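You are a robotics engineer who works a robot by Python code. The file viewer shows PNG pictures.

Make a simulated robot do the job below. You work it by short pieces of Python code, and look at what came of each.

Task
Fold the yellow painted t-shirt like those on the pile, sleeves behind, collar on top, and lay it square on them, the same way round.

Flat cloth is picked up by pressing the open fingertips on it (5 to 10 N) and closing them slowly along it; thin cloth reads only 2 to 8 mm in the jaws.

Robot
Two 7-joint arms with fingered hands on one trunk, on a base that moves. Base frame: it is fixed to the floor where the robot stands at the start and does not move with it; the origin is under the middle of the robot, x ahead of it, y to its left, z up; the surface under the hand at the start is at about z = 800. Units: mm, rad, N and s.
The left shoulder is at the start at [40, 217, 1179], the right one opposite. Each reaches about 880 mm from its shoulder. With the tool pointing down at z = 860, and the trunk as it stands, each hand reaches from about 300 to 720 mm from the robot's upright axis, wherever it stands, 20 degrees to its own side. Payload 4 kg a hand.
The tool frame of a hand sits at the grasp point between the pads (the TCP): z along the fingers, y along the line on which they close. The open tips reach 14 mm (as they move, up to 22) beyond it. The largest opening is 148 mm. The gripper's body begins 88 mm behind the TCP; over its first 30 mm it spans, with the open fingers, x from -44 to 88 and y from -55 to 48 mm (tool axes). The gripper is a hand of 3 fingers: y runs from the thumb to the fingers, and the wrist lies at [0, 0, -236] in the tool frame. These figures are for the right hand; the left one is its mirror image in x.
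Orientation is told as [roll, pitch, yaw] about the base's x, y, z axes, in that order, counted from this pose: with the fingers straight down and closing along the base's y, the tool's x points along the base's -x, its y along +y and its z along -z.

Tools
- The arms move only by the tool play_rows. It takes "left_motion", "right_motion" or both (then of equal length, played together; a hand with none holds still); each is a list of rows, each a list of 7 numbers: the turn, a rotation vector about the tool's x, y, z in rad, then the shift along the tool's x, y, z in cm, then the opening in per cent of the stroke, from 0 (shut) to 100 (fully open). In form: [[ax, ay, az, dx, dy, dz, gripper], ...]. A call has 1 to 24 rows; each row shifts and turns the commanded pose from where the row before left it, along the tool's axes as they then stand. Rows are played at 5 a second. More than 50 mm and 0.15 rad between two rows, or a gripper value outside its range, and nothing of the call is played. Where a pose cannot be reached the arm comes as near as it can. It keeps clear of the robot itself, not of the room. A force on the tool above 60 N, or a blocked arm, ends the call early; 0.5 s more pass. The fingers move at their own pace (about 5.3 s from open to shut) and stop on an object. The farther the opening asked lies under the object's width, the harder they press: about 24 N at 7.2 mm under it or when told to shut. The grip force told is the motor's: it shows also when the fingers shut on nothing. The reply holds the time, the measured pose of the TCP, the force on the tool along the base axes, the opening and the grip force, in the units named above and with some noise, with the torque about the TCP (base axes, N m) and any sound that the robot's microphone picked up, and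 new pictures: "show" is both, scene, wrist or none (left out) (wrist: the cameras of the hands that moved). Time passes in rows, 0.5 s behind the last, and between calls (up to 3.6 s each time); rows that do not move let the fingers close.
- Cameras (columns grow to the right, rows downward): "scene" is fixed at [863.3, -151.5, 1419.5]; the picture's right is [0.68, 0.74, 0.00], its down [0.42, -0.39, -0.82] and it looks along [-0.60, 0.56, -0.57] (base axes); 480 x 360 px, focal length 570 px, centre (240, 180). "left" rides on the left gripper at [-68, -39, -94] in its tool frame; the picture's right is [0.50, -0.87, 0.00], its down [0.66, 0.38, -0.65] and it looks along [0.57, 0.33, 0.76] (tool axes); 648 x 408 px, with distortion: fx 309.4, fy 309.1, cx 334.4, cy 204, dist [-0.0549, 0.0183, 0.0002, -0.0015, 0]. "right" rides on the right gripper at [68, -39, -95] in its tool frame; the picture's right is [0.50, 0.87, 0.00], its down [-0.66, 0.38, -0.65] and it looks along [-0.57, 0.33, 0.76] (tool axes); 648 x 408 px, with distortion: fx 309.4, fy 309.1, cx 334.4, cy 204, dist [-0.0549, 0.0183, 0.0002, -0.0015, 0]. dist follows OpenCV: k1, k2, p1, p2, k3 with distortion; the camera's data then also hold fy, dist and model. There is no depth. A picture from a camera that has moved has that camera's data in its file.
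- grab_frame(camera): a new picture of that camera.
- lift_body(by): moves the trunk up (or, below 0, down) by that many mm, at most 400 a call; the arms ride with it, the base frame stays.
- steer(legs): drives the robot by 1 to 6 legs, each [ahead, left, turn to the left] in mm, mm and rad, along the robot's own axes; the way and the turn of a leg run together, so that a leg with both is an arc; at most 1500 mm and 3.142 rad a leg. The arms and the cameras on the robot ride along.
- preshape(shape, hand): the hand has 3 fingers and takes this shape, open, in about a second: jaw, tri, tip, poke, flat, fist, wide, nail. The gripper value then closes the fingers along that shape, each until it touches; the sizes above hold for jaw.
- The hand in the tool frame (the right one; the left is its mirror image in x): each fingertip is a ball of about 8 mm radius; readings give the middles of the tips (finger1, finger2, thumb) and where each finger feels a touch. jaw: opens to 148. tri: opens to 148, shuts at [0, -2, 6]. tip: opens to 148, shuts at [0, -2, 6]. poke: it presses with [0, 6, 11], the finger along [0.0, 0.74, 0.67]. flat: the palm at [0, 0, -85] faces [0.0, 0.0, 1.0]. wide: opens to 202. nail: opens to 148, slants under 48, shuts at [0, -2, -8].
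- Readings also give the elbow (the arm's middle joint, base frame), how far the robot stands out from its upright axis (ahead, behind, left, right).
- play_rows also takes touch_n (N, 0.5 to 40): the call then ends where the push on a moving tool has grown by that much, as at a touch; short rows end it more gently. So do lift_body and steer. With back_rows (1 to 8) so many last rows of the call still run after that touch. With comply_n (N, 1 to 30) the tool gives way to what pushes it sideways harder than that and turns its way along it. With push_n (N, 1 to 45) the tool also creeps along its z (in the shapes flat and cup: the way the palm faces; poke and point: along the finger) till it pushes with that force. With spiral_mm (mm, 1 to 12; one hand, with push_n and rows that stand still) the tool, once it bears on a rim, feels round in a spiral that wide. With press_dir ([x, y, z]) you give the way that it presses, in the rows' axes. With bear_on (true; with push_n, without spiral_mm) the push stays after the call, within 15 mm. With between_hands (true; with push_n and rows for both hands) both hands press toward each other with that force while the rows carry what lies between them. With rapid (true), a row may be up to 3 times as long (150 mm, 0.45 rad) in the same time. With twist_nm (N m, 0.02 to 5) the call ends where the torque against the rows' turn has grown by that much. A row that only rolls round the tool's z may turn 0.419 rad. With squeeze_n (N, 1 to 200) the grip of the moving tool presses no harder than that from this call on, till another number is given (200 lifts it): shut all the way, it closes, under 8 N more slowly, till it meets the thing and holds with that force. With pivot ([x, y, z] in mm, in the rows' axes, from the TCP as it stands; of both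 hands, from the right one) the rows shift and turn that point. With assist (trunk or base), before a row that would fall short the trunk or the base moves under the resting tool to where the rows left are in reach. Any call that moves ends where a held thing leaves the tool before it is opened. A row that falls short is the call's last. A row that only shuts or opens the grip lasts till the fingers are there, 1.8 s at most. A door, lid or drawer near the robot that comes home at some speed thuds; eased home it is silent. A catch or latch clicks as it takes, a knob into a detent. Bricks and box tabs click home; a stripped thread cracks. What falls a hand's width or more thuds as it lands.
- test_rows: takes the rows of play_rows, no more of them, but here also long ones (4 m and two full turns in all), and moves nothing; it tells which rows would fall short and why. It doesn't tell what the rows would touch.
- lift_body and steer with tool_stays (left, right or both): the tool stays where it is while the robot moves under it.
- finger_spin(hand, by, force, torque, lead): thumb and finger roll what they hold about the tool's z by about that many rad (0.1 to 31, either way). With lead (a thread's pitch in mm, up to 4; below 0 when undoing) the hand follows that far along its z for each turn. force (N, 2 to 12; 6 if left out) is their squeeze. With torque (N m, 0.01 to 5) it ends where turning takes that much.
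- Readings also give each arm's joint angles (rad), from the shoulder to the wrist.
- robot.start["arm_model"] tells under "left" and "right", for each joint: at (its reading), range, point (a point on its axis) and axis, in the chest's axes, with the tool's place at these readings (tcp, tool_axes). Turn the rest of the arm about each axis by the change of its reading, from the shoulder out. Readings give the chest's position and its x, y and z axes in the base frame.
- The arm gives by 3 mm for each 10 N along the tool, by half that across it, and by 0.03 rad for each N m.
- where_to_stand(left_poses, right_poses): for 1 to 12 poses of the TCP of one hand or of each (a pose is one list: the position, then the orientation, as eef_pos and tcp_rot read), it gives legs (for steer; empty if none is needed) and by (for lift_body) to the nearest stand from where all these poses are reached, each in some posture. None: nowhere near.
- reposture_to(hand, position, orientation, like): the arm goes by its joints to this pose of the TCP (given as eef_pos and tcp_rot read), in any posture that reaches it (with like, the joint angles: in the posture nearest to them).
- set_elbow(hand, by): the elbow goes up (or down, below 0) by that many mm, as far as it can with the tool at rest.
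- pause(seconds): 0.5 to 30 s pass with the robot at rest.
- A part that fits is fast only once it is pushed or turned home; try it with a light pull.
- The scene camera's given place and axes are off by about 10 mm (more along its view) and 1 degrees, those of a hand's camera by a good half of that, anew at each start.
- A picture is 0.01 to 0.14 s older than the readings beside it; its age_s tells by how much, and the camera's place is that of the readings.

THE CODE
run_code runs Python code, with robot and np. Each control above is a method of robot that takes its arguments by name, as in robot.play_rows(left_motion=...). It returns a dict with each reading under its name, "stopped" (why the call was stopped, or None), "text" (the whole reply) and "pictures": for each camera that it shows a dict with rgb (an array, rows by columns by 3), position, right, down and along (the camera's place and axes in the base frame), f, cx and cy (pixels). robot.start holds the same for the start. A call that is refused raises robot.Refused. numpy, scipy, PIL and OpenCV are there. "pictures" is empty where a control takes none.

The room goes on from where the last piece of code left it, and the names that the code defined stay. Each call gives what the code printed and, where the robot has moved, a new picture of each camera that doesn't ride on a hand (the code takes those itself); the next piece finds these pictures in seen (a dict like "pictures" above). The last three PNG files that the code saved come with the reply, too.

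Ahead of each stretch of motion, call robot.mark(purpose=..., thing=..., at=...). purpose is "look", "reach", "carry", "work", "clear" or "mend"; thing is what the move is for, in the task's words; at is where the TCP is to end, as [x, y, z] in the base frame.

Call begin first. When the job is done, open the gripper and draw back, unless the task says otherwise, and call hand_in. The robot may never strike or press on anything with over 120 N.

Request:
begin()

```text
The code runs in /workdir/runs/start0.
time_s: 0.0
left_eef_pos: [305.4, 469.0, 1096.6]
left_tcp_rot: [-0.002, -0.002, 0.002]
left_contact_force: [0.0, 0.0, 0.0]
left_ft_torque: [0.0, 0.0, 0.0]
left_grip_width: 147.8
left_finger_force: 0.1
left_shape: jaw
left_fingertips: [[-71.3, 41.1, 5.1], [71.0, 41.2, 5.9], [-0.3, -81.9, 5.8]]
left_joint angles: [0.244, 1.962, -0.045, 2.046, -1.758, 1.918, -1.77]
left_elbow: [36.0, 555.0, 1320.0]
right_eef_pos: [381.0, 36.9, 1070.8]
right_tcp_rot: [0.0, 0.003, 0.0]
right_contact_force: [0.0, 0.0, 0.0]
right_ft_torque: [0.0, 0.0, 0.0]
right_grip_width: 147.8
right_finger_force: 0.0
right_shape: jaw
right_fingertips: [[70.9, 40.2, 6.1], [-70.4, 40.3, 6.2], [0.4, -81.5, 5.9]]
right_joint angles: [1.808, 0.15, -1.417, 1.854, -1.991, 2.07, 2.608]
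right_elbow: [394.0, -242.0, 1269.0]
trunk travel left (down, up): [-350.0, 156.0]
robot x, y, heading: [4.6, -0.6, -0.0]
stands out: [470.0, 280.0, 630.0, 300.0]
chest position: [4.0, 2.5, 1178.2]
chest axes: [[1.0, 0.0, -0.0034], [0.0, 1.0, -0.0021], [0.0034, 0.0021, 1.0]]
at 0 s; pictures: scene
```

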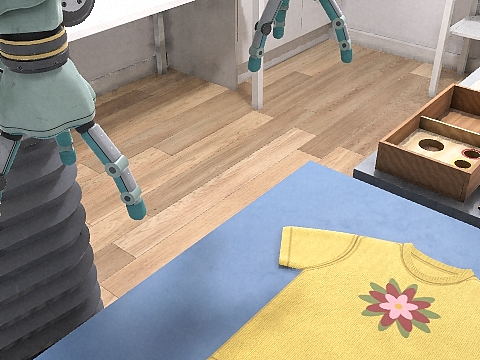

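```python
from PIL import Image
import json
print(robot.start.keys())
for c in ['scene','left','right']:
    r=robot.grab_frame(camera=c)
    p=r['pictures'][c]
    print(c,{k:v for k,v in p.items() if k!='rgb'})
    im=Image.fromarray(p['rgb']); im=im.resize((im.width*2,im.height*2),Image.LANCZOS); im.save(f'{c}0.png')
print(robot.start['arm_model'])
print(r.keys())
```

```text
dict_keys(['stopped', 'text', 'time_s', 'left_eef_pos', 'left_tcp_rot', 'left_contact_force', 'left_ft_torque', 'left_grip_width', 'left_finger_force', 'left_shape', 'left_fingertips', 'left_joint angles', 'left_elbow', 'right_eef_pos', 'right_tcp_rot', 'right_contact_force', 'right_ft_torque', 'right_grip_width', 'right_finger_force', 'right_shape', 'right_fingertips', 'right_joint angles', 'right_elbow', 'trunk travel left (down, up)', 'robot x, y, heading', 'stands out', 'chest position', 'chest axes', 'pictures', 'arm_model'])
scene {'position': array([ 863.3, -151.5, 1419.5]), 'right': array([0.6775, 0.7355, 0.    ]), 'down': array([ 0.4208, -0.3876, -0.8202]), 'along': array([-0.6033,  0.5556, -0.5721]), 'f': 570.1, 'cx': 240.0, 'cy': 180.0, 'age_s': 0.063}
left {'position': array([ 373.9,  429.2, 1190.7]), 'right': array([-4.978e-01, -8.673e-01,  8.000e-04]), 'down': array([-0.657 ,  0.3777,  0.6526]), 'along': array([-0.5663,  0.3243, -0.7577]), 'f': 309.4, 'cx': 334.4, 'cy': 204.0, 'fy': 309.1, 'dist': array([-0.0549,  0.0183,  0.0002, -0.0015,  0.    ]), 'model': 'radial', 'age_s': 0.037}
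right {'position': array([ 314. ,   -2.7, 1166.1]), 'right': array([-0.4998,  0.8661,  0.0024]), 'down': array([0.6576, 0.3776, 0.6519]), 'along': array([ 0.5637,  0.3275, -0.7583]), 'f': 309.4, 'cx': 334.4, 'cy': 204.0, 'fy': 309.1, 'dist': array([-0.0549,  0.0183,  0.0002, -0.0015,  0.    ]), 'model': 'radial', 'age_s': 0.052}
{'left': {'at': [0.24365, 1.96158, -0.04573, 2.04518, -1.75807, 1.91742, -1.76907], 'range': [[-1.15192, 2.96706], [-0.40143, 2.56563], [-2.56563, 2.56563], [0.03491, 2.51327], [-2.86234, 2.86234], [-2.86234, 2.86234], [-3.00197, 3.00197]], 'point': [[36.0, 143.9, 1.3], [36.0, 214.1, 1.4], [25.8, 315.3, 42.1], [31.5, 552.0, 143.1], [123.6, 540.8, 156.8], [296.1, 463.9, 158.9], [296.6, 464.0, 104.0]], 'axis': [[0.0, -1.0, -0.0021], [0.9697, -0.0005, 0.2445], [0.0931, -0.9238, -0.3713], [0.1814, 0.3824, -0.906], [-0.9134, 0.4068, -0.0112], [-0.1762, 0.8476, 0.5005], [-0.0081, -0.0021, 1.0]], 'slides': [False, False, False, False, False, False, False], 'tcp': [298.1, 464.4, -76.7], 'tool_axes': [[-1.0, -0.0018, -0.0081], [-0.0018, 1.0, 0.002], [0.0081, 0.0021, -1.0]]}, 'right': {'at': [1.80834, 0.1508, -1.41721, 1.85319, -1.99177, 2.07014, 2.6077], 'range': [[-1.15192, 2.96706], [-0.40143, 2.56563], [-2.56563, 2.56563], [0.03491, 2.51327], [-2.86234, 2.86234], [-2.86234, 2.86234], [-3.00197, 3.00197]], 'point': [[36.0, -148.9, 0.6], [36.0, -219.1, 0.5], [141.2, -235.6, 26.3], [389.9, -244.8, 92.1], [404.0, -153.8, 110.5], [373.0, 31.3, 131.8], [373.2, 31.5, 76.8]], 'axis': [[0.0, -1.0, -0.0021], [0.2385, 0.0021, -0.9711], [0.9601, -0.1508, 0.2355], [-0.258, -0.1532, 0.9539], [-0.1641, 0.9799, 0.113], [-0.7433, 0.4437, -0.5007], [0.0036, 0.0048, -1.0]], 'slides': [False, False, False, False, False, False, False], 'tcp': [373.8, 32.4, -103.9], 'tool_axes':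 [[-1.0, 0.0008, -0.0036], [0.0008, 1.0, 0.0048], [0.0036, 0.0048, -1.0]]}}
dict_keys(['stopped', 'text', 'taken', 'pictures'])
at 0 s; pictures: scene0.png, left0.png, right0.png
```

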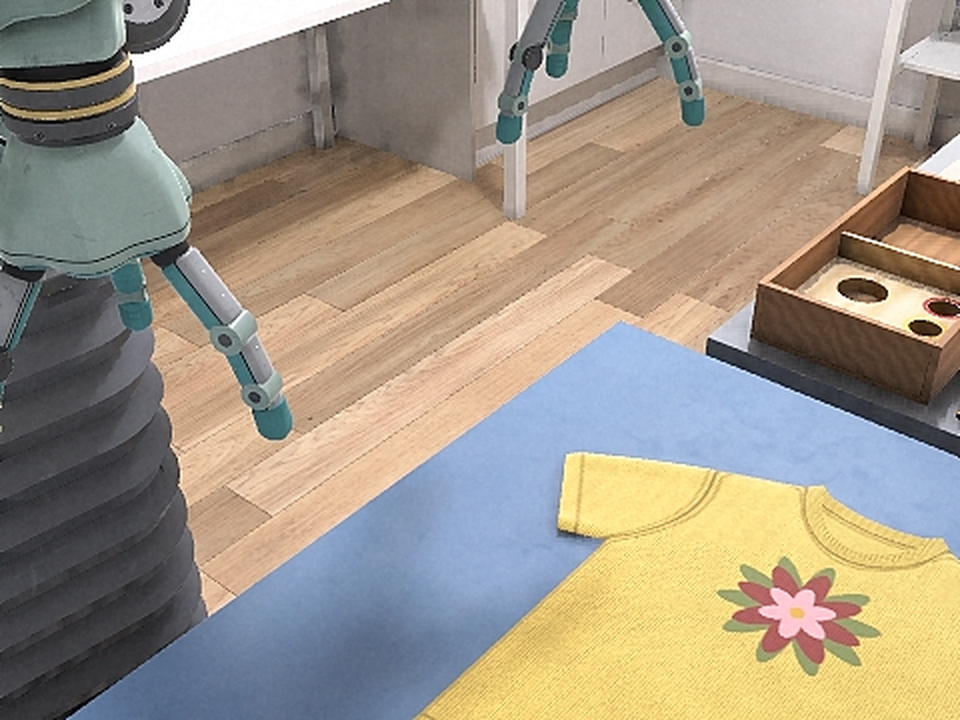

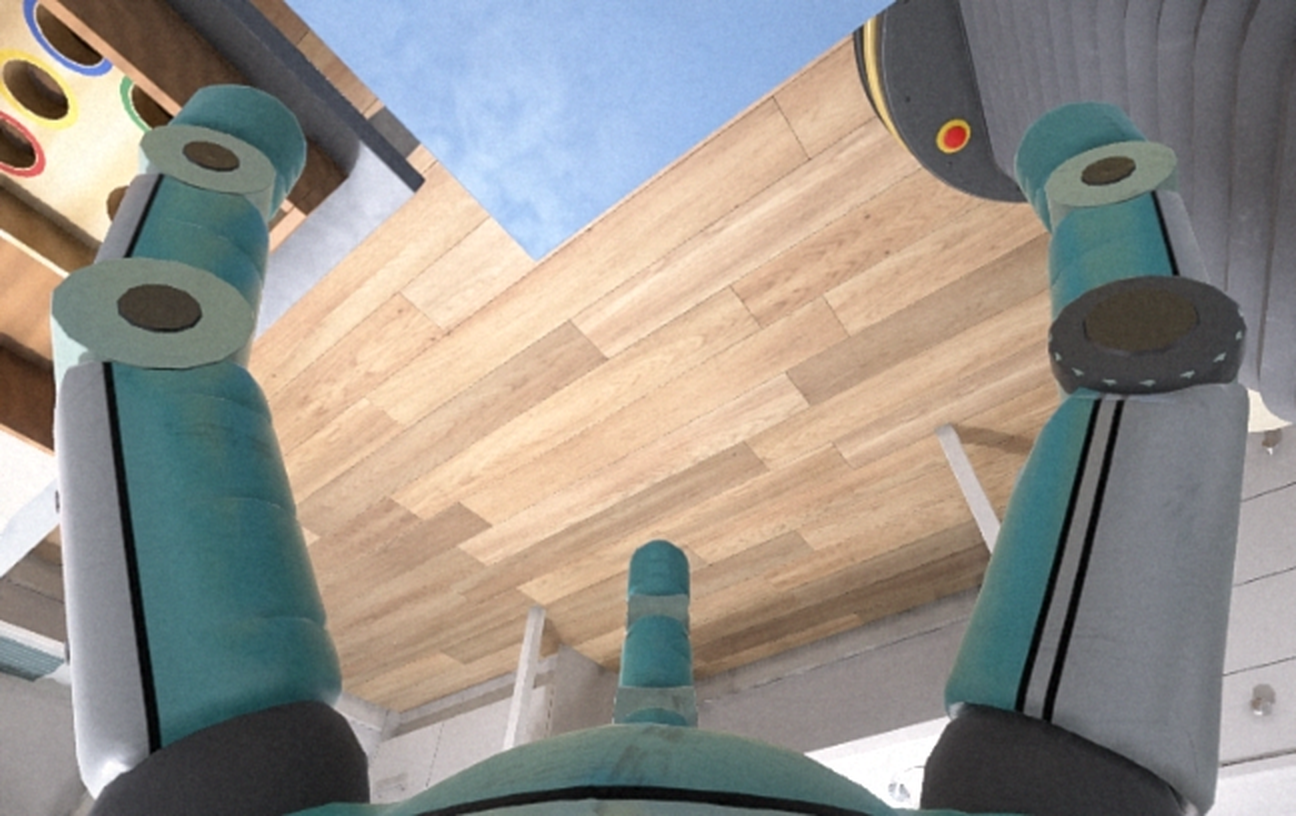

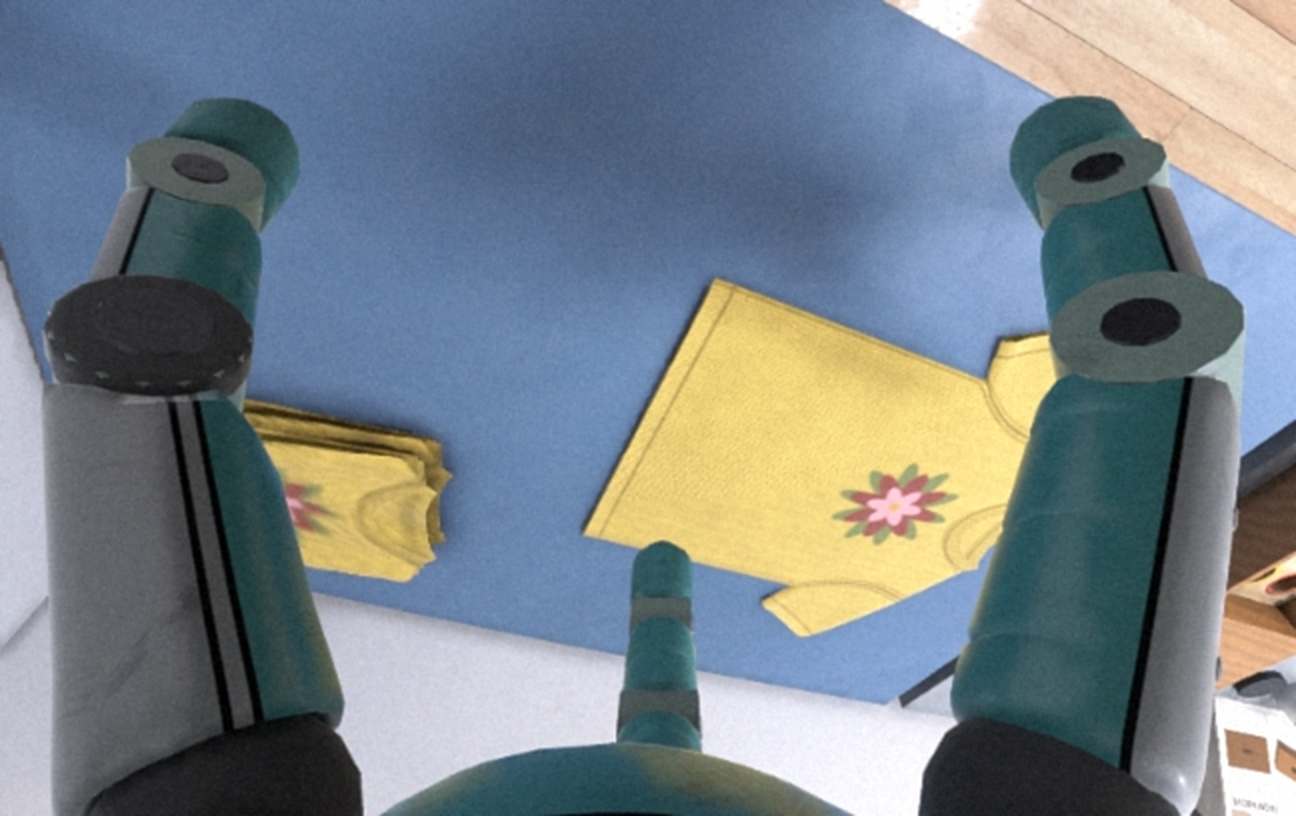

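```python
import cv2
from PIL import ImageDraw
def proj(p,P):
    P=np.asarray(P,float); d=P-p['position']
    x=d@p['right']; y=d@p['down']; z=d@p['along']
    z=np.where(z<1e-3,np.nan,z)
    a=x/z;b=y/z
    if 'dist' in p:
        k1,k2,p1,p2,k3=p['dist']; r2=a*a+b*b
        r2=np.where(r2>2.2,np.nan,r2)
        s=1+k1*r2+k2*r2**2+k3*r2**3
        a,b=a*s+2*p1*a*b+p2*(r2+2*a*a), b*s+p1*(r2+2*b*b)+2*p2*a*b
    return np.stack([p['cx']+p['f']*a,p['cy']+p.get('fy',p['f'])*b],-1)
def ray(p,u,v):
    if 'dist' in p:
        K=np.array([[p['f'],0,p['cx']],[0,p['fy'],p['cy']],[0,0,1]])
        a,b=cv2.undistortPoints(np.array([[[u,v]]],float),K,np.array(p['dist']))[0,0]
    else: a=(u-p['cx'])/p['f'];b=(v-p['cy'])/p['f']
    d=a*p['right']+b*p['down']+p['along']; return d/np.linalg.norm(d)
def bp(p,u,v,z=800):
    d=ray(p,u,v); return p['position']+d*(z-p['position'][2])/d[2]
def tri(obs):
    A=np.zeros((3,3));b=np.zeros(3)
    for p,u,v in obs:
        d=ray(p,u,v);M=np.eye(3)-np.outer(d,d);A+=M;b+=M@p['position']
    X=np.linalg.solve(A,b); return X,[np.round(proj(p,X)-[u,v],1) for p,u,v in obs]
def ortho(p,z=800,xr=(200,950),yr=(-500,600),s=1.0,grid=50,name=None):
    # picture: up=+x, left=+y
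    xs=np.arange(xr[1],xr[0],-1/s); ys=np.arange(yr[1],yr[0],-1/s)
    Y,X=np.meshgrid(ys,xs)
    uv=proj(p,np.stack([X,Y,np.full_like(X,z)],-1)); uv=np.nan_to_num(uv,nan=-10).astype(np.float32)
    im=cv2.remap(p['rgb'],uv[...,0]-0.0,uv[...,1]-0.0,cv2.INTER_CUBIC)
    I=Image.fromarray(im); D=ImageDraw.Draw(I,'RGBA')
    if grid:
        for x in range(int(np.ceil(xr[0]/grid))*grid,int(xr[1])+1,grid):
            r=(xr[1]-x)*s; D.line([(0,r),(I.width,r)],fill=(255,255,255,70)); D.text((2,r),str(x),fill=(255,0,0,255))
        for y in range(int(np.ceil(yr[0]/grid))*grid,int(yr[1])+1,grid):
            c=(yr[1]-y)*s; D.line([(c,0),(c,I.height)],fill=(255,255,255,70)); D.text((c+1,2),str(y),fill=(255,0,0,255))
    if name: I.save(name)
    return I
def grab(c): return robot.grab_frame(camera=c)['pictures'][c]
def avg(c,n=6):
    ps=[grab(c) for i in range(n)]; p=dict(ps[-1]); p['rgb']=np.mean([q['rgb'] for q in ps],0).round().astype(np.uint8); return p
def save(p,name,s=2,box=None):
    im=Image.fromarray(p['rgb'])
    if box: im=im.crop(box)
    im.resize((int(im.width*s),int(im.height*s)),Image.BICUBIC).save(name)
P0={c:avg(c) for c in ['scene','left','right']}
ortho(P0['right'],name='o_r.png',s=1.2); ortho(P0['scene'],name='o_s.png',s=1.2)
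save(P0['right'],'pile.png',7,(110,180,250,310))
```

```text
at 0 s; pictures: o_r.png, o_s.png, pile.png
```

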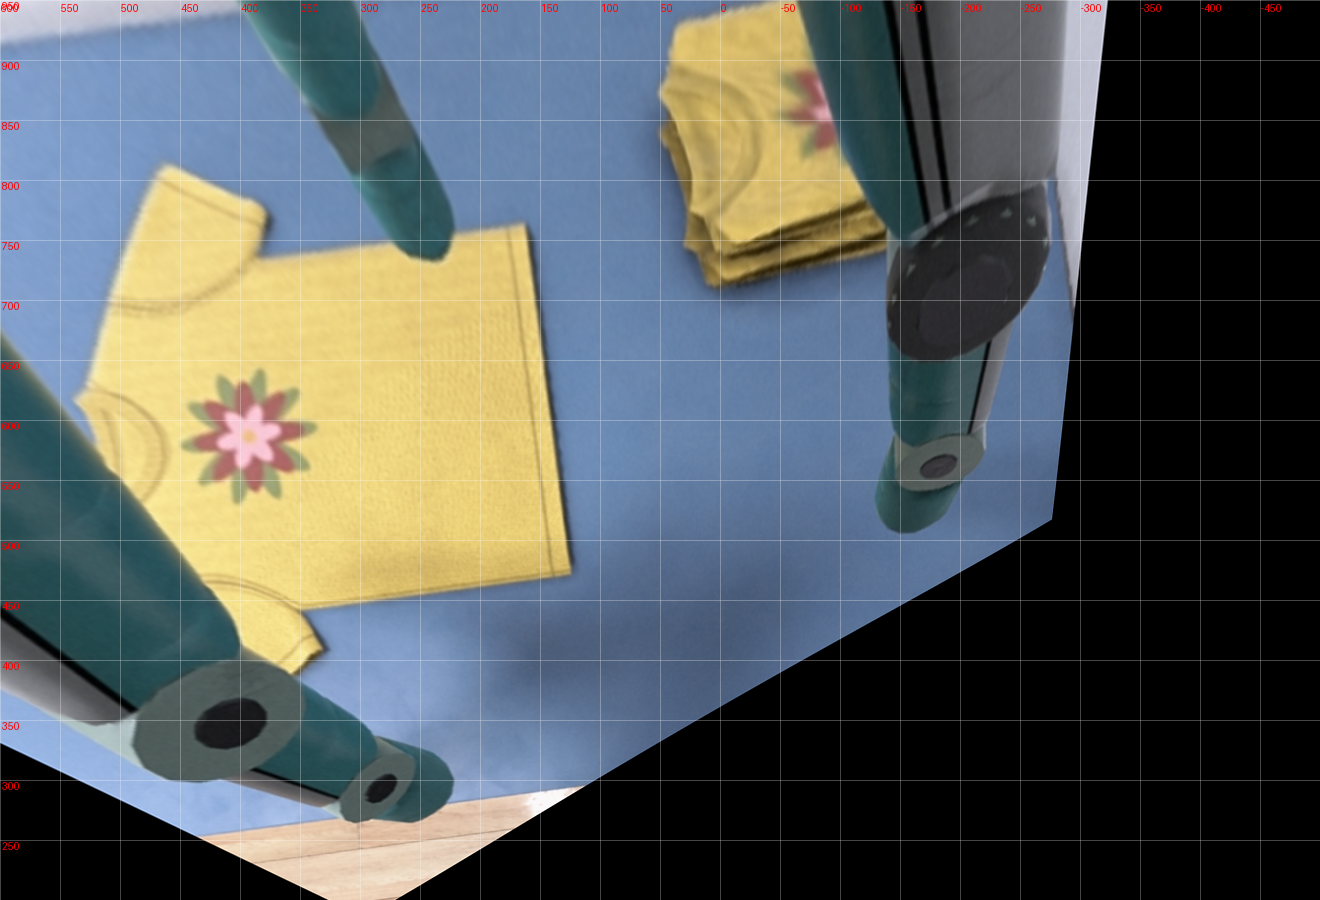

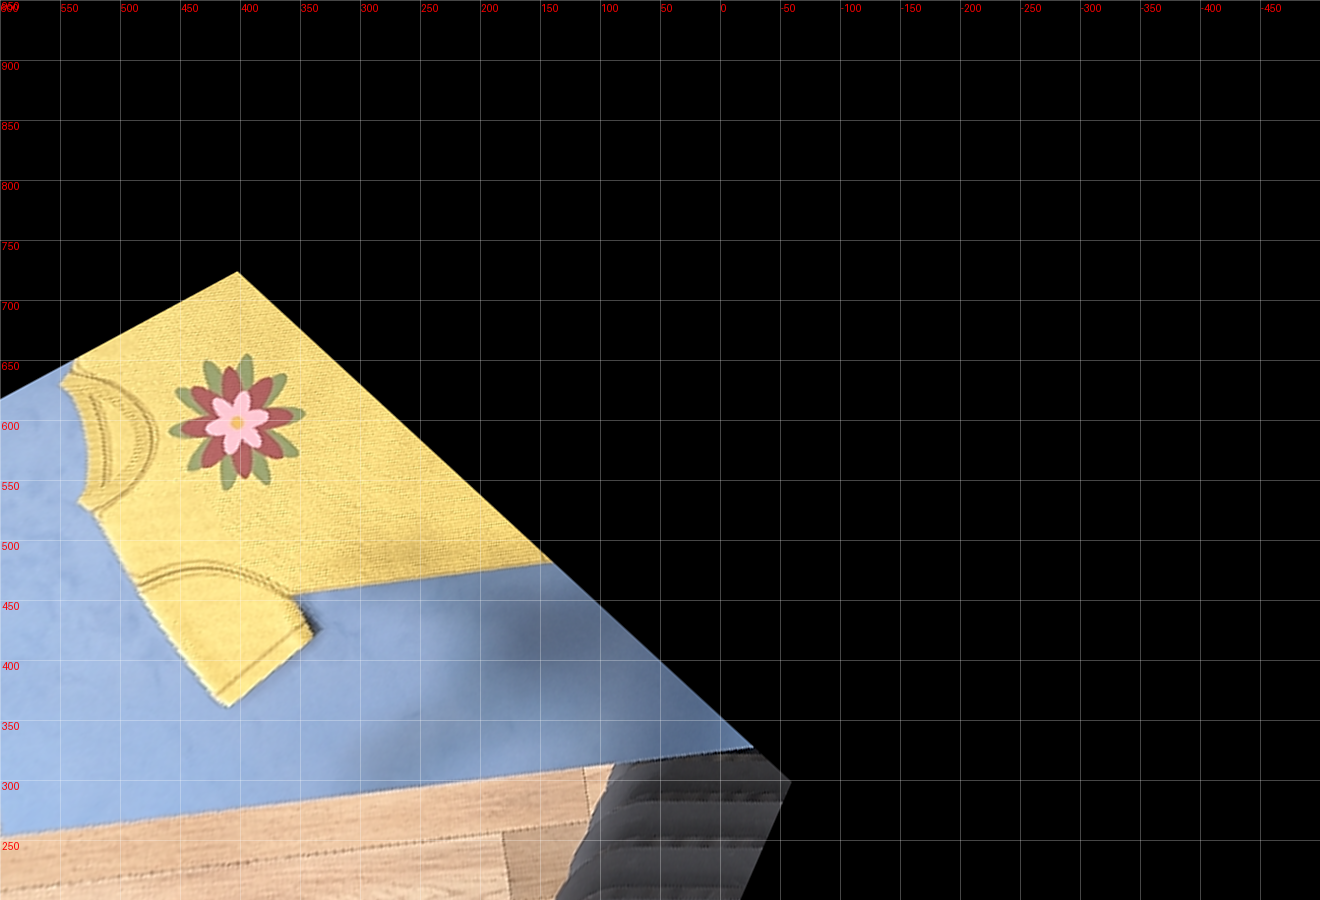

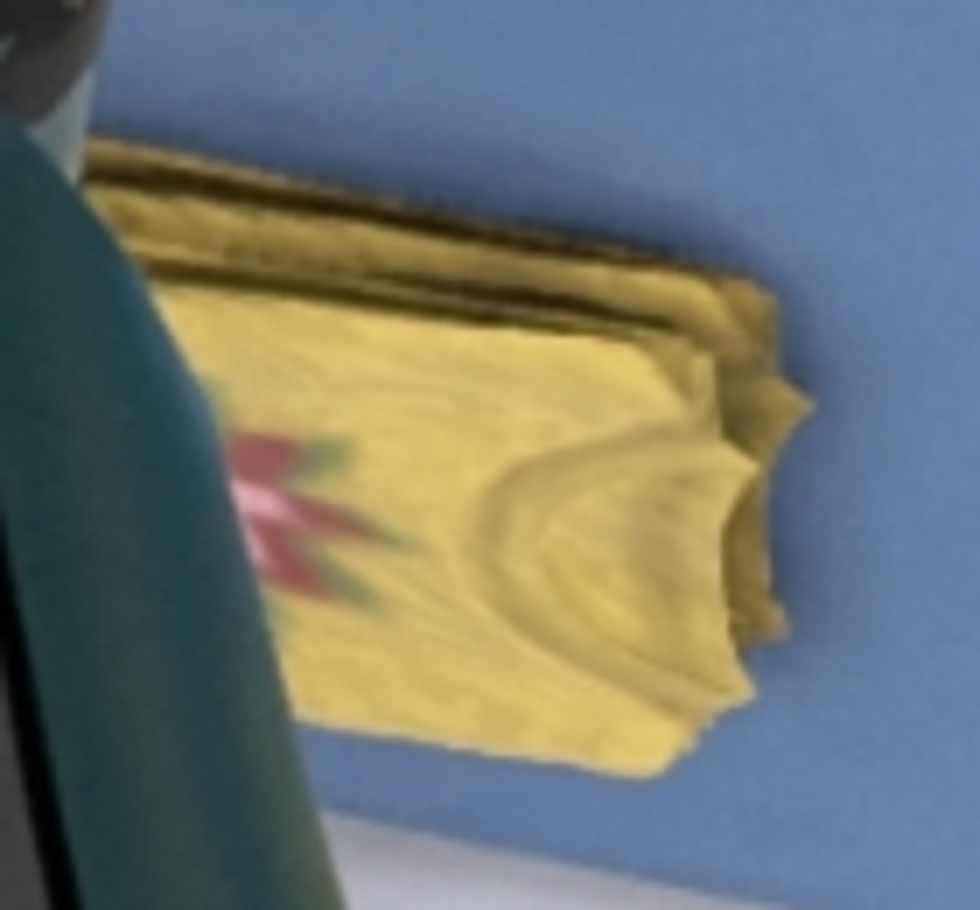

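```python
P0={c:avg(c,12) for c in ['scene','left','right']}
save(P0['right'],'a.png',5,(280,125,540,330))
save(P0['scene'],'b.png',5,(200,200,480,360))
ortho(P0['left'],z=0,xr=(-600,700),yr=(-200,1300),s=0.7,grid=100,name='c.png')
s=P0['scene']
for uv in [(311,161),(100,310),(35,359),(479,228)]: print(uv,bp(s,*uv).round())
for uv in [(80,175),(90,240),(100,295)]:
    d=ray(s,*uv); o=s['position']-[4.6,-0.6,0]; t=-(o[:2]@d[:2])/(d[:2]@d[:2]); q=o+t*d; print('column',q.round(),np.hypot(*q[:2]))
r=P0['right']
for uv in [(160,297),(440,352),(0,122),(20,188),(445,0),(647,117)]: print(uv,bp(r,*uv).round())
```

```text
(311, 161) [257. 599. 800.]
(100, 310) [314.  82. 800.]
(35, 359) [330. -25. 800.]
(479, 228) [589. 652. 800.]
column [ 85. 191. 871.] 209.34732621843963
column [ 82. 188. 726.] 204.71134639431085
column [ 81. 186. 582.] 203.02216209792076
(160, 297) [1002.  -38.  800.]
(440, 352) [906. 675. 800.]
(0, 122) [ 681. -294.  800.]
(20, 188) [ 799. -280.  800.]
(445, 0) [294. 116. 800.]
(647, 117) [253. 435. 800.]
at 0 s; pictures: a.png, b.png, c.png
```

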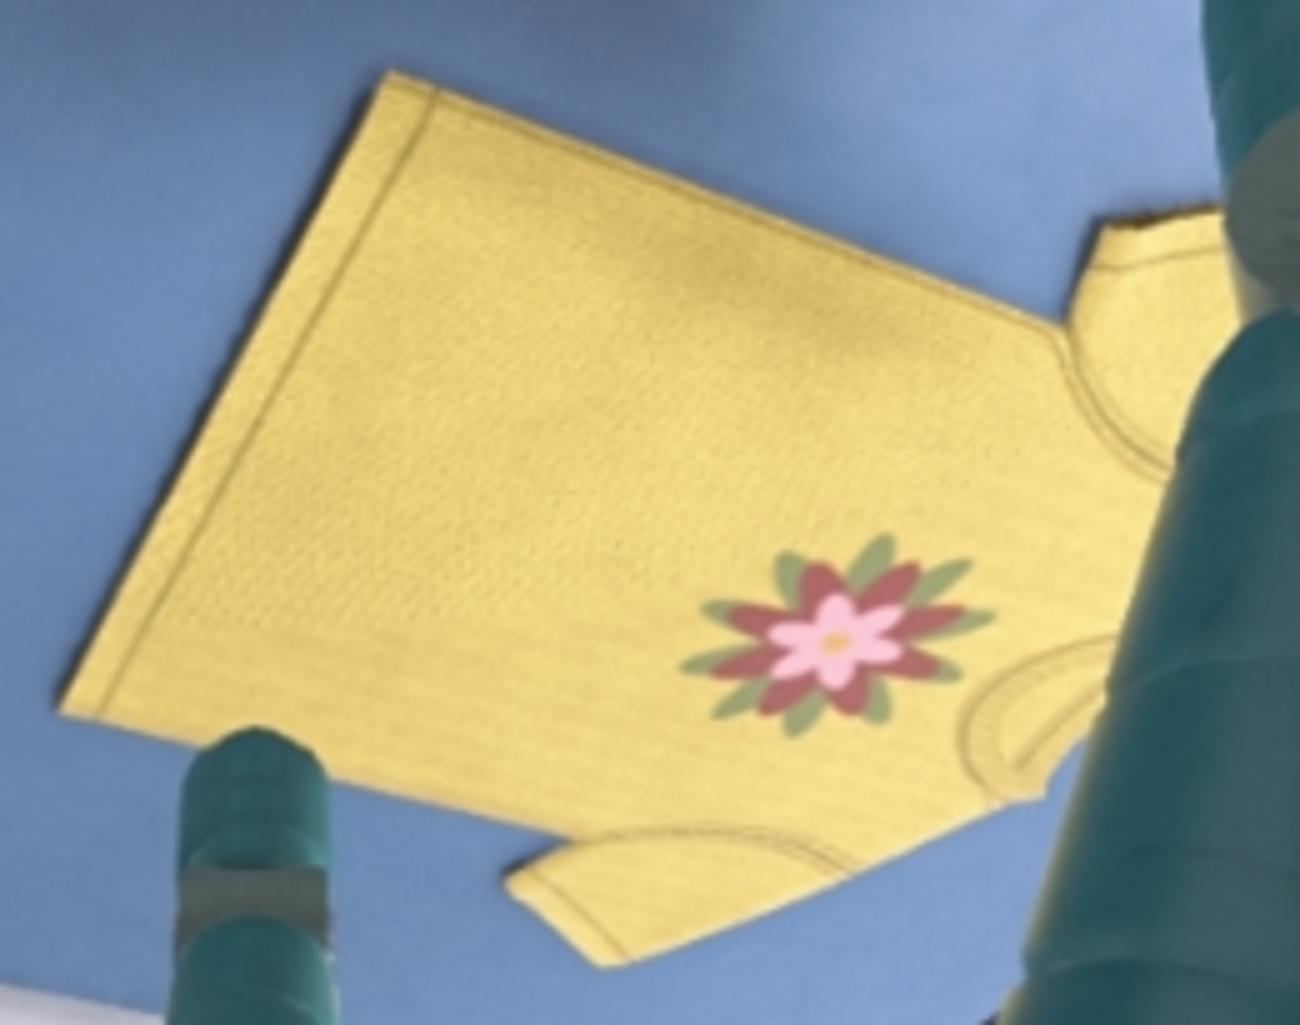

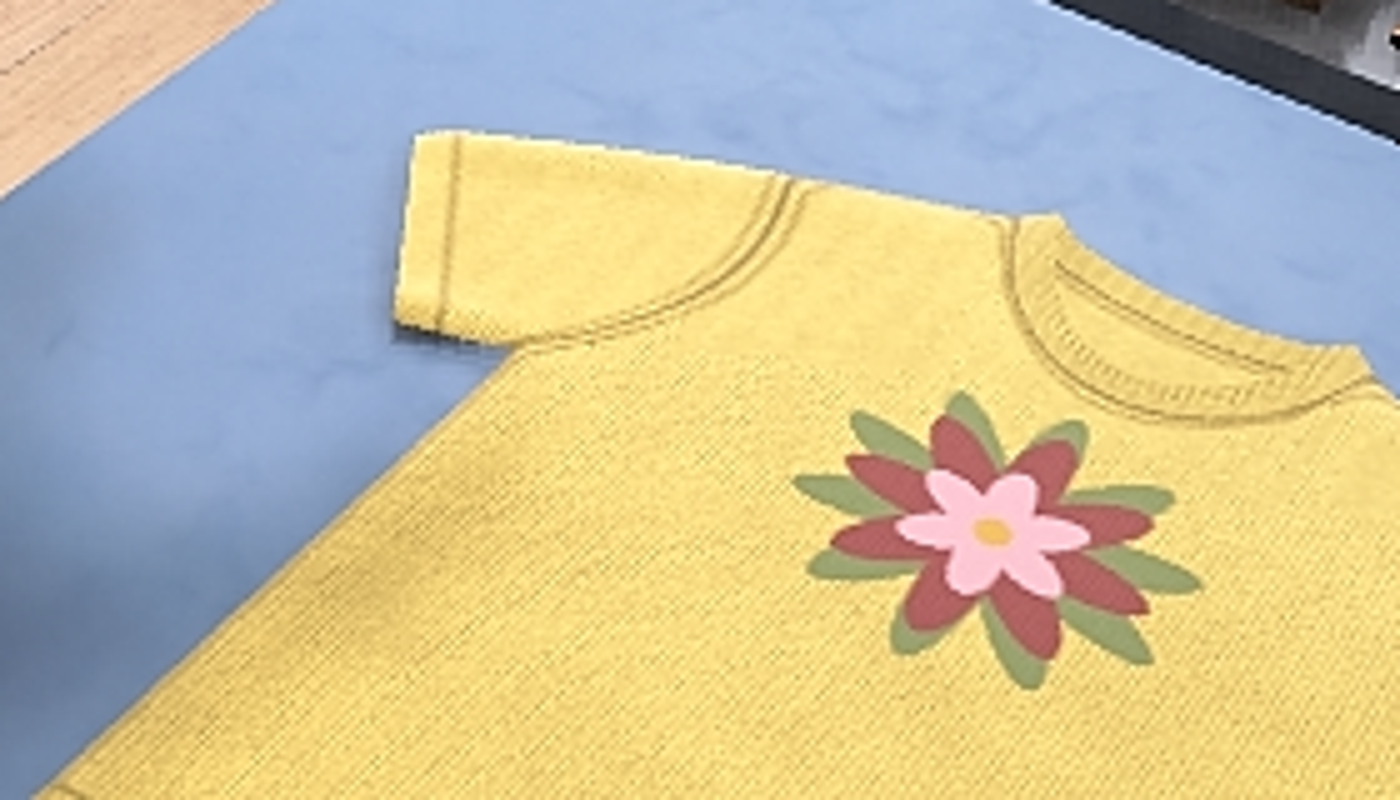

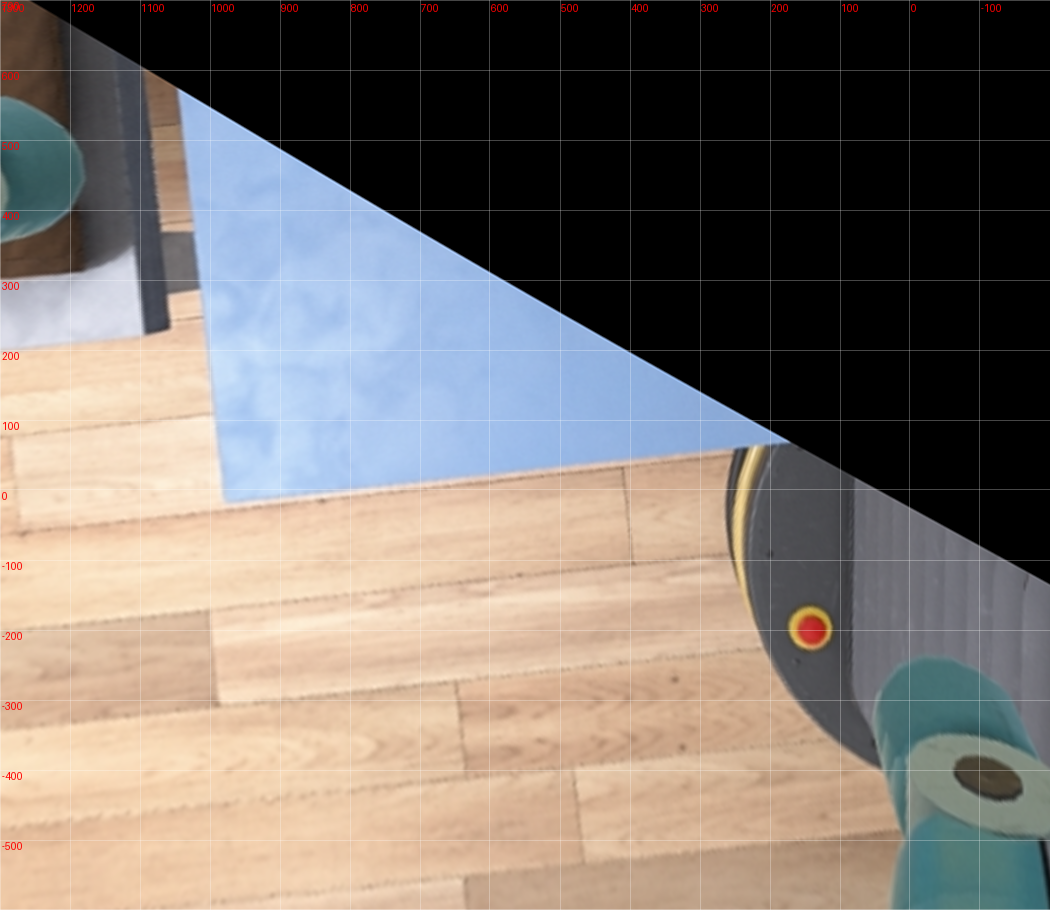

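```python
from scipy.spatial.transform import Rotation as Ro
from scipy.optimize import least_squares
AM=robot.start['arm_model']
def rotm(ax,a):
    K=np.array([[0,-ax[2],ax[1]],[ax[2],0,-ax[0]],[-ax[1],ax[0],0]]); return np.eye(3)+np.sin(a)*K+(1-np.cos(a))*K@K
MM={h:dict(at=np.array(AM[h]['at']),rng=np.array(AM[h]['range']),pt=np.array(AM[h]['point']),ax=np.array([np.array(a)/np.linalg.norm(a) for a in AM[h]['axis']]),tcp=np.array(AM[h]['tcp']),R=np.array(AM[h]['tool_axes']).T) for h in ['left','right']}
def fk(h,q,full=False):
    m=MM[h];R=np.eye(3);t=np.zeros(3);pts=[];axs=[]
    for i in range(7):
        pts.append(R@m['pt'][i]+t);axs.append(R@m['ax'][i])
        Ri=rotm(m['ax'][i],q[i]-m['at'][i]); t=R@(m['pt'][i]-Ri@m['pt'][i])+t; R=R@Ri
    p=R@m['tcp']+t; Rt=R@m['R']
    return (p,Rt,np.array(pts),np.array(axs)) if full else (p,Rt)
R0=np.diag([-1.,1,-1])
def rpy2R(r): return Ro.from_euler('xyz',r).as_matrix()@R0
def R2rpy(R): return Ro.from_matrix(R@R0.T).as_euler('xyz')
def ik(h,p,R,q0=None,it=80):
    m=MM[h];q=np.array(m['at'] if q0 is None else q0,float)
    for k in range(it):
        pp,RR,pts,axs=fk(h,q,True)
        e=np.r_[(p-pp)/300,Ro.from_matrix(R@RR.T).as_rotvec()]
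        if np.linalg.norm(e)<1e-3:break
        J=np.vstack([np.cross(axs,pp-pts).T/300,axs.T])
        W=np.ones(7)
        for rep in range(2):
            Jw=J*W; dq=W*(Jw.T@np.linalg.solve(Jw@Jw.T+0.003*np.eye(6),e))
            bad=((q+dq<m['rng'][:,0]+.02)|(q+dq>m['rng'][:,1]-.02))
            if not bad.any():break
            W=W*~bad
        dq*=min(1,0.3/max(1e-9,abs(dq).max()))
        q=np.clip(q+dq,m['rng'][:,0]+.02,m['rng'][:,1]-.02)
    return q,np.linalg.norm(e)*300
for h in MM:
    p,R,pts,axs=fk(h,MM[h]['at'],True); print(h,pts.round(),np.linalg.norm(np.diff(pts,axis=0),axis=1).round())
for tilt in [0,20,35,50]:
  for z in [-370,-240,-100,50]:
    out=[]
    for y in [-217,-100,0,100]:
        q=None;best=None
        for x in range(450,950,10):
            q,e=ik('right',np.array([x,y,z]),rpy2R([0,-np.radians(tilt),0]),q)
            if e<2:best=x
            elif best:break
        out.append(best)
    print(tilt,z,out)
import shutil; print(shutil.which('gcc'),shutil.which('cc'))
import os; print(os.cpu_count())
```

```text
left [[ 36. 144.   1.]
 [ 36. 214.   1.]
 [ 26. 315.  42.]
 [ 32. 552. 143.]
 [124. 541. 157.]
 [296. 464. 159.]
 [297. 464. 104.]] [ 70. 110. 257.  94. 189.  55.]
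right [[  36. -149.    1.]
 [  36. -219.    0.]
 [ 141. -236.   26.]
 [ 390. -245.   92.]
 [ 404. -154.  110.]
 [ 373.   31.  132.]
 [ 373.   32.   77.]] [ 70. 110. 257.  94. 189.  55.]
0 -370 [670, 650, 630, 580]
0 -240 [680, 670, 640, 590]
0 -100 [670, 650, 630, 580]
0 50 [610, 600, 570, 520]
20 -370 [740, 730, 700, 650]
20 -240 [760, 750, 720, 670]
20 -100 [750, 740, 710, 660]
20 50 [700, 690, 660, 600]
35 -370 [790, 780, 750, 700]
35 -240 [810, 800, 770, 730]
35 -100 [810, 800, 770, 720]
35 50 [770, 760, 730, 670]
50 -370 [820, 810, 780, 730]
50 -240 [850, 840, 810, 770]
50 -100 [860, 850, 820, 770]
50 50 [830, 820, 790, 740]
None None
2
at 0 s; pictures: none, as the robot has not moved
```

```python
r=P0['right'];s=P0['scene']
def A(x,y): return (280+x/5-0.5,125+y/5-0.5)
def B(x,y): return (200+x/5-0.5,200+y/5-0.5)
pairs={'flower':(A(836,641),B(991,532)),'armpit':(A(1068,327),B(520,346)),'cufflow':(A(1105,224),B(395,322)),'collartip_far':(A(1047,797),B(1356,346)),'neck':(A(960,745),B(1130,415))}
for k,(a,b) in pairs.items():
    X,e=tri([(r,*a),(s,*b)]); print(k,X.round(),e,bp(r,*a,804).round(),bp(s,*b,804).round())
for k,a in dict(hem_near=A(388,70),hem_far=A(57,711),armpit_far=A(570,836),cufflow_far=A(504,882),cufftop_far=A(603,968),sh_far=A(850,872)).items(): print(k,bp(r,*a,804).round())
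for k,b in dict(cufftop=B(415,132),sh=B(792,178),ctip=B(1060,214),cbase=B(1010,218)).items(): print(k,bp(s,*b,804).round())
print('corner line',bp(r,24,298).round(),bp(r,0,322).round())
for uv in [(258,108),(165,72),(236,90),(432,95)]: print('floor',uv,bp(s,*uv,0).round())
save(r,'a.png',6,(0,100,130,400))
```

```text
flower [594. 408. 790.] [array([1.3, 1.1]), array([-0.9,  1.9])] [583. 388. 804.] [599. 399. 804.]
armpit [446. 368. 786.] [array([1.2, 0.9]), array([-0.7,  1.3])] [439. 348. 804.] [457. 356. 804.]
cufflow [412. 346. 787.] [array([1.3, 1. ]), array([-0.8,  1.3])] [408. 327. 804.] [423. 336. 804.]
collartip_far [626. 561. 788.] [array([0.8, 0.7]), array([-0.5,  1.3])] [612. 534. 804.] [631. 546. 804.]
neck [601. 468. 808.] [array([-0.7, -0.6]), array([ 0.4, -1.1])] [605. 475. 804.] [601. 469. 804.]
hem_near [470. 123. 804.]
hem_far [758. 161. 804.]
armpit_far [729. 379. 804.]
cufflow_far [771. 375. 804.]
cufftop_far [808. 458. 804.]
sh_far [692. 501. 804.]
cufftop [363. 407. 804.]
sh [464. 482. 804.]
ctip [534. 532. 804.]
cbase [525. 518. 804.]
corner line [1165. -302.  800.] [1322. -362.  800.]
floor (258, 108) [-1061.  1751.     0.]
floor (165, 72) [-1767.  1662.     0.]
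floor (236, 90) [-1300.  1810.     0.]
floor (432, 95) [-519. 2566.    0.]
at 0 s; pictures: a.png
```

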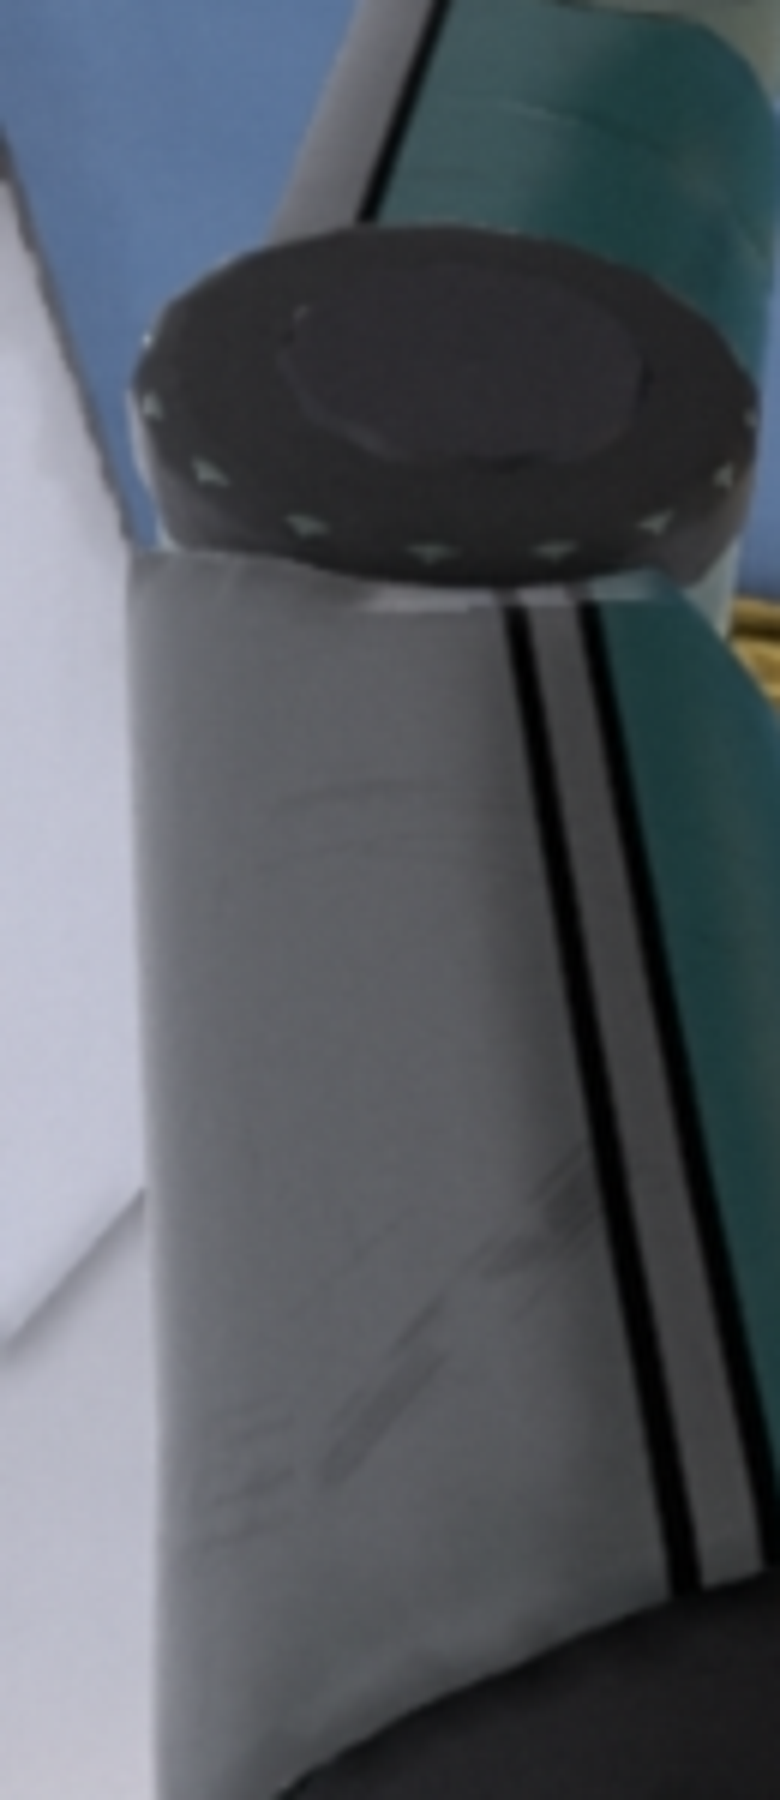

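```python
TH=0.122
EA=np.array([np.cos(TH),np.sin(TH),0]);EB=np.array([-np.sin(TH),np.cos(TH),0]);EZ=np.array([0,0,1.])
O=np.array([312.,0,0])   # table's front edge
def T(a,b,z): return O+a*EA+b*EB+z*EZ
def Ti(P): d=np.asarray(P)-O; return np.array([d@EA,d@EB,d[2]])
S=dict(robot.start)
def upd(r,show=True):
    global S
    S.update({k:v for k,v in r.items()})
    if show:
        print('t',r.get('time_s'),'stopped',r['stopped'],'base',r.get('robot x, y, heading'),'chest z',r['chest position'][2])
        for h in ['left','right']:
            print(' ',h,'abz',Ti(r[h+'_eef_pos']).round(1),'rpy',np.degrees(r[h+'_tcp_rot']).round(1),'F',r[h+'_contact_force'],'w',r[h+'_grip_width'],'gf',r[h+'_finger_force'],'elbow',r[h+'_elbow'])
    return r
robot.mark(purpose='reach',thing='yellow t-shirt, near sleeve and hem corner',at=[361,323,1071])
r=upd(robot.steer(legs=[[0,240,TH]]))
print(r['text'])
P1={c:avg(c) for c in ['scene','left','right']}
save(P1['right'],'a.png');save(P1['left'],'b.png')
```

```text
t 2.4 stopped None base [-15.3, 239.1, 0.121] chest z 1178.2
  left abz [  12.7  746.2 1095.4] rpy [-0.3  0.   6.9] F [0.1, -0.1, -0.4] w 147.8 gf 0.1 elbow [-44.0, 793.0, 1320.0]
  right abz [  86.4  313.4 1070.5] rpy [-0.2  0.2  6.8] F [-0.1, 0.0, 0.2] w 147.8 gf 0.1 elbow [406.0, 44.9, 1270.0]
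time_s: 2.4
left_eef_pos: [233.8, 742.2, 1095.4]
left_tcp_rot: [-0.005, 0.0, 0.12]
left_contact_force: [0.1, -0.1, -0.4]
left_ft_torque: [0.02, 0.02, 0.02]
left_grip_width: 147.8
left_finger_force: 0.1
left_shape: jaw
left_fingertips: [[-71.3, 41.1, 5.1], [71.0, 41.2, 5.9], [-0.3, -81.9, 5.8]]
left_joint angles: [0.244, 1.96, -0.049, 2.042, -1.758, 1.918, -1.772]
left_elbow: [-44.0, 793.0, 1320.0]
right_eef_pos: [359.6, 321.6, 1070.5]
right_tcp_rot: [-0.004, 0.003, 0.119]
right_contact_force: [-0.1, 0.0, 0.2]
right_ft_torque: [0.01, -0.04, 0.02]
right_grip_width: 147.8
right_finger_force: 0.1
right_shape: jaw
right_fingertips: [[70.9, 40.2, 6.1], [-70.4, 40.3, 6.2], [0.4, -81.5, 5.9]]
right_joint angles: [1.808, 0.148, -1.419, 1.852, -1.991, 2.072, 2.608]
right_elbow: [406.0, 44.9, 1270.0]
trunk travel left (down, up): [-350.0, 156.0]
robot x, y, heading: [-15.3, 239.1, 0.121]
stands out: [470.0, 280.0, 640.0, 300.0]
chest position: [-10.5, 242.8, 1178.2]
chest axes: [[0.993, 0.1182, -0.0033], [-0.1183, 0.993, -0.0038], [0.0029, 0.0041, 1.0]]
at 2 s; pictures: scene, a.png, b.png
```

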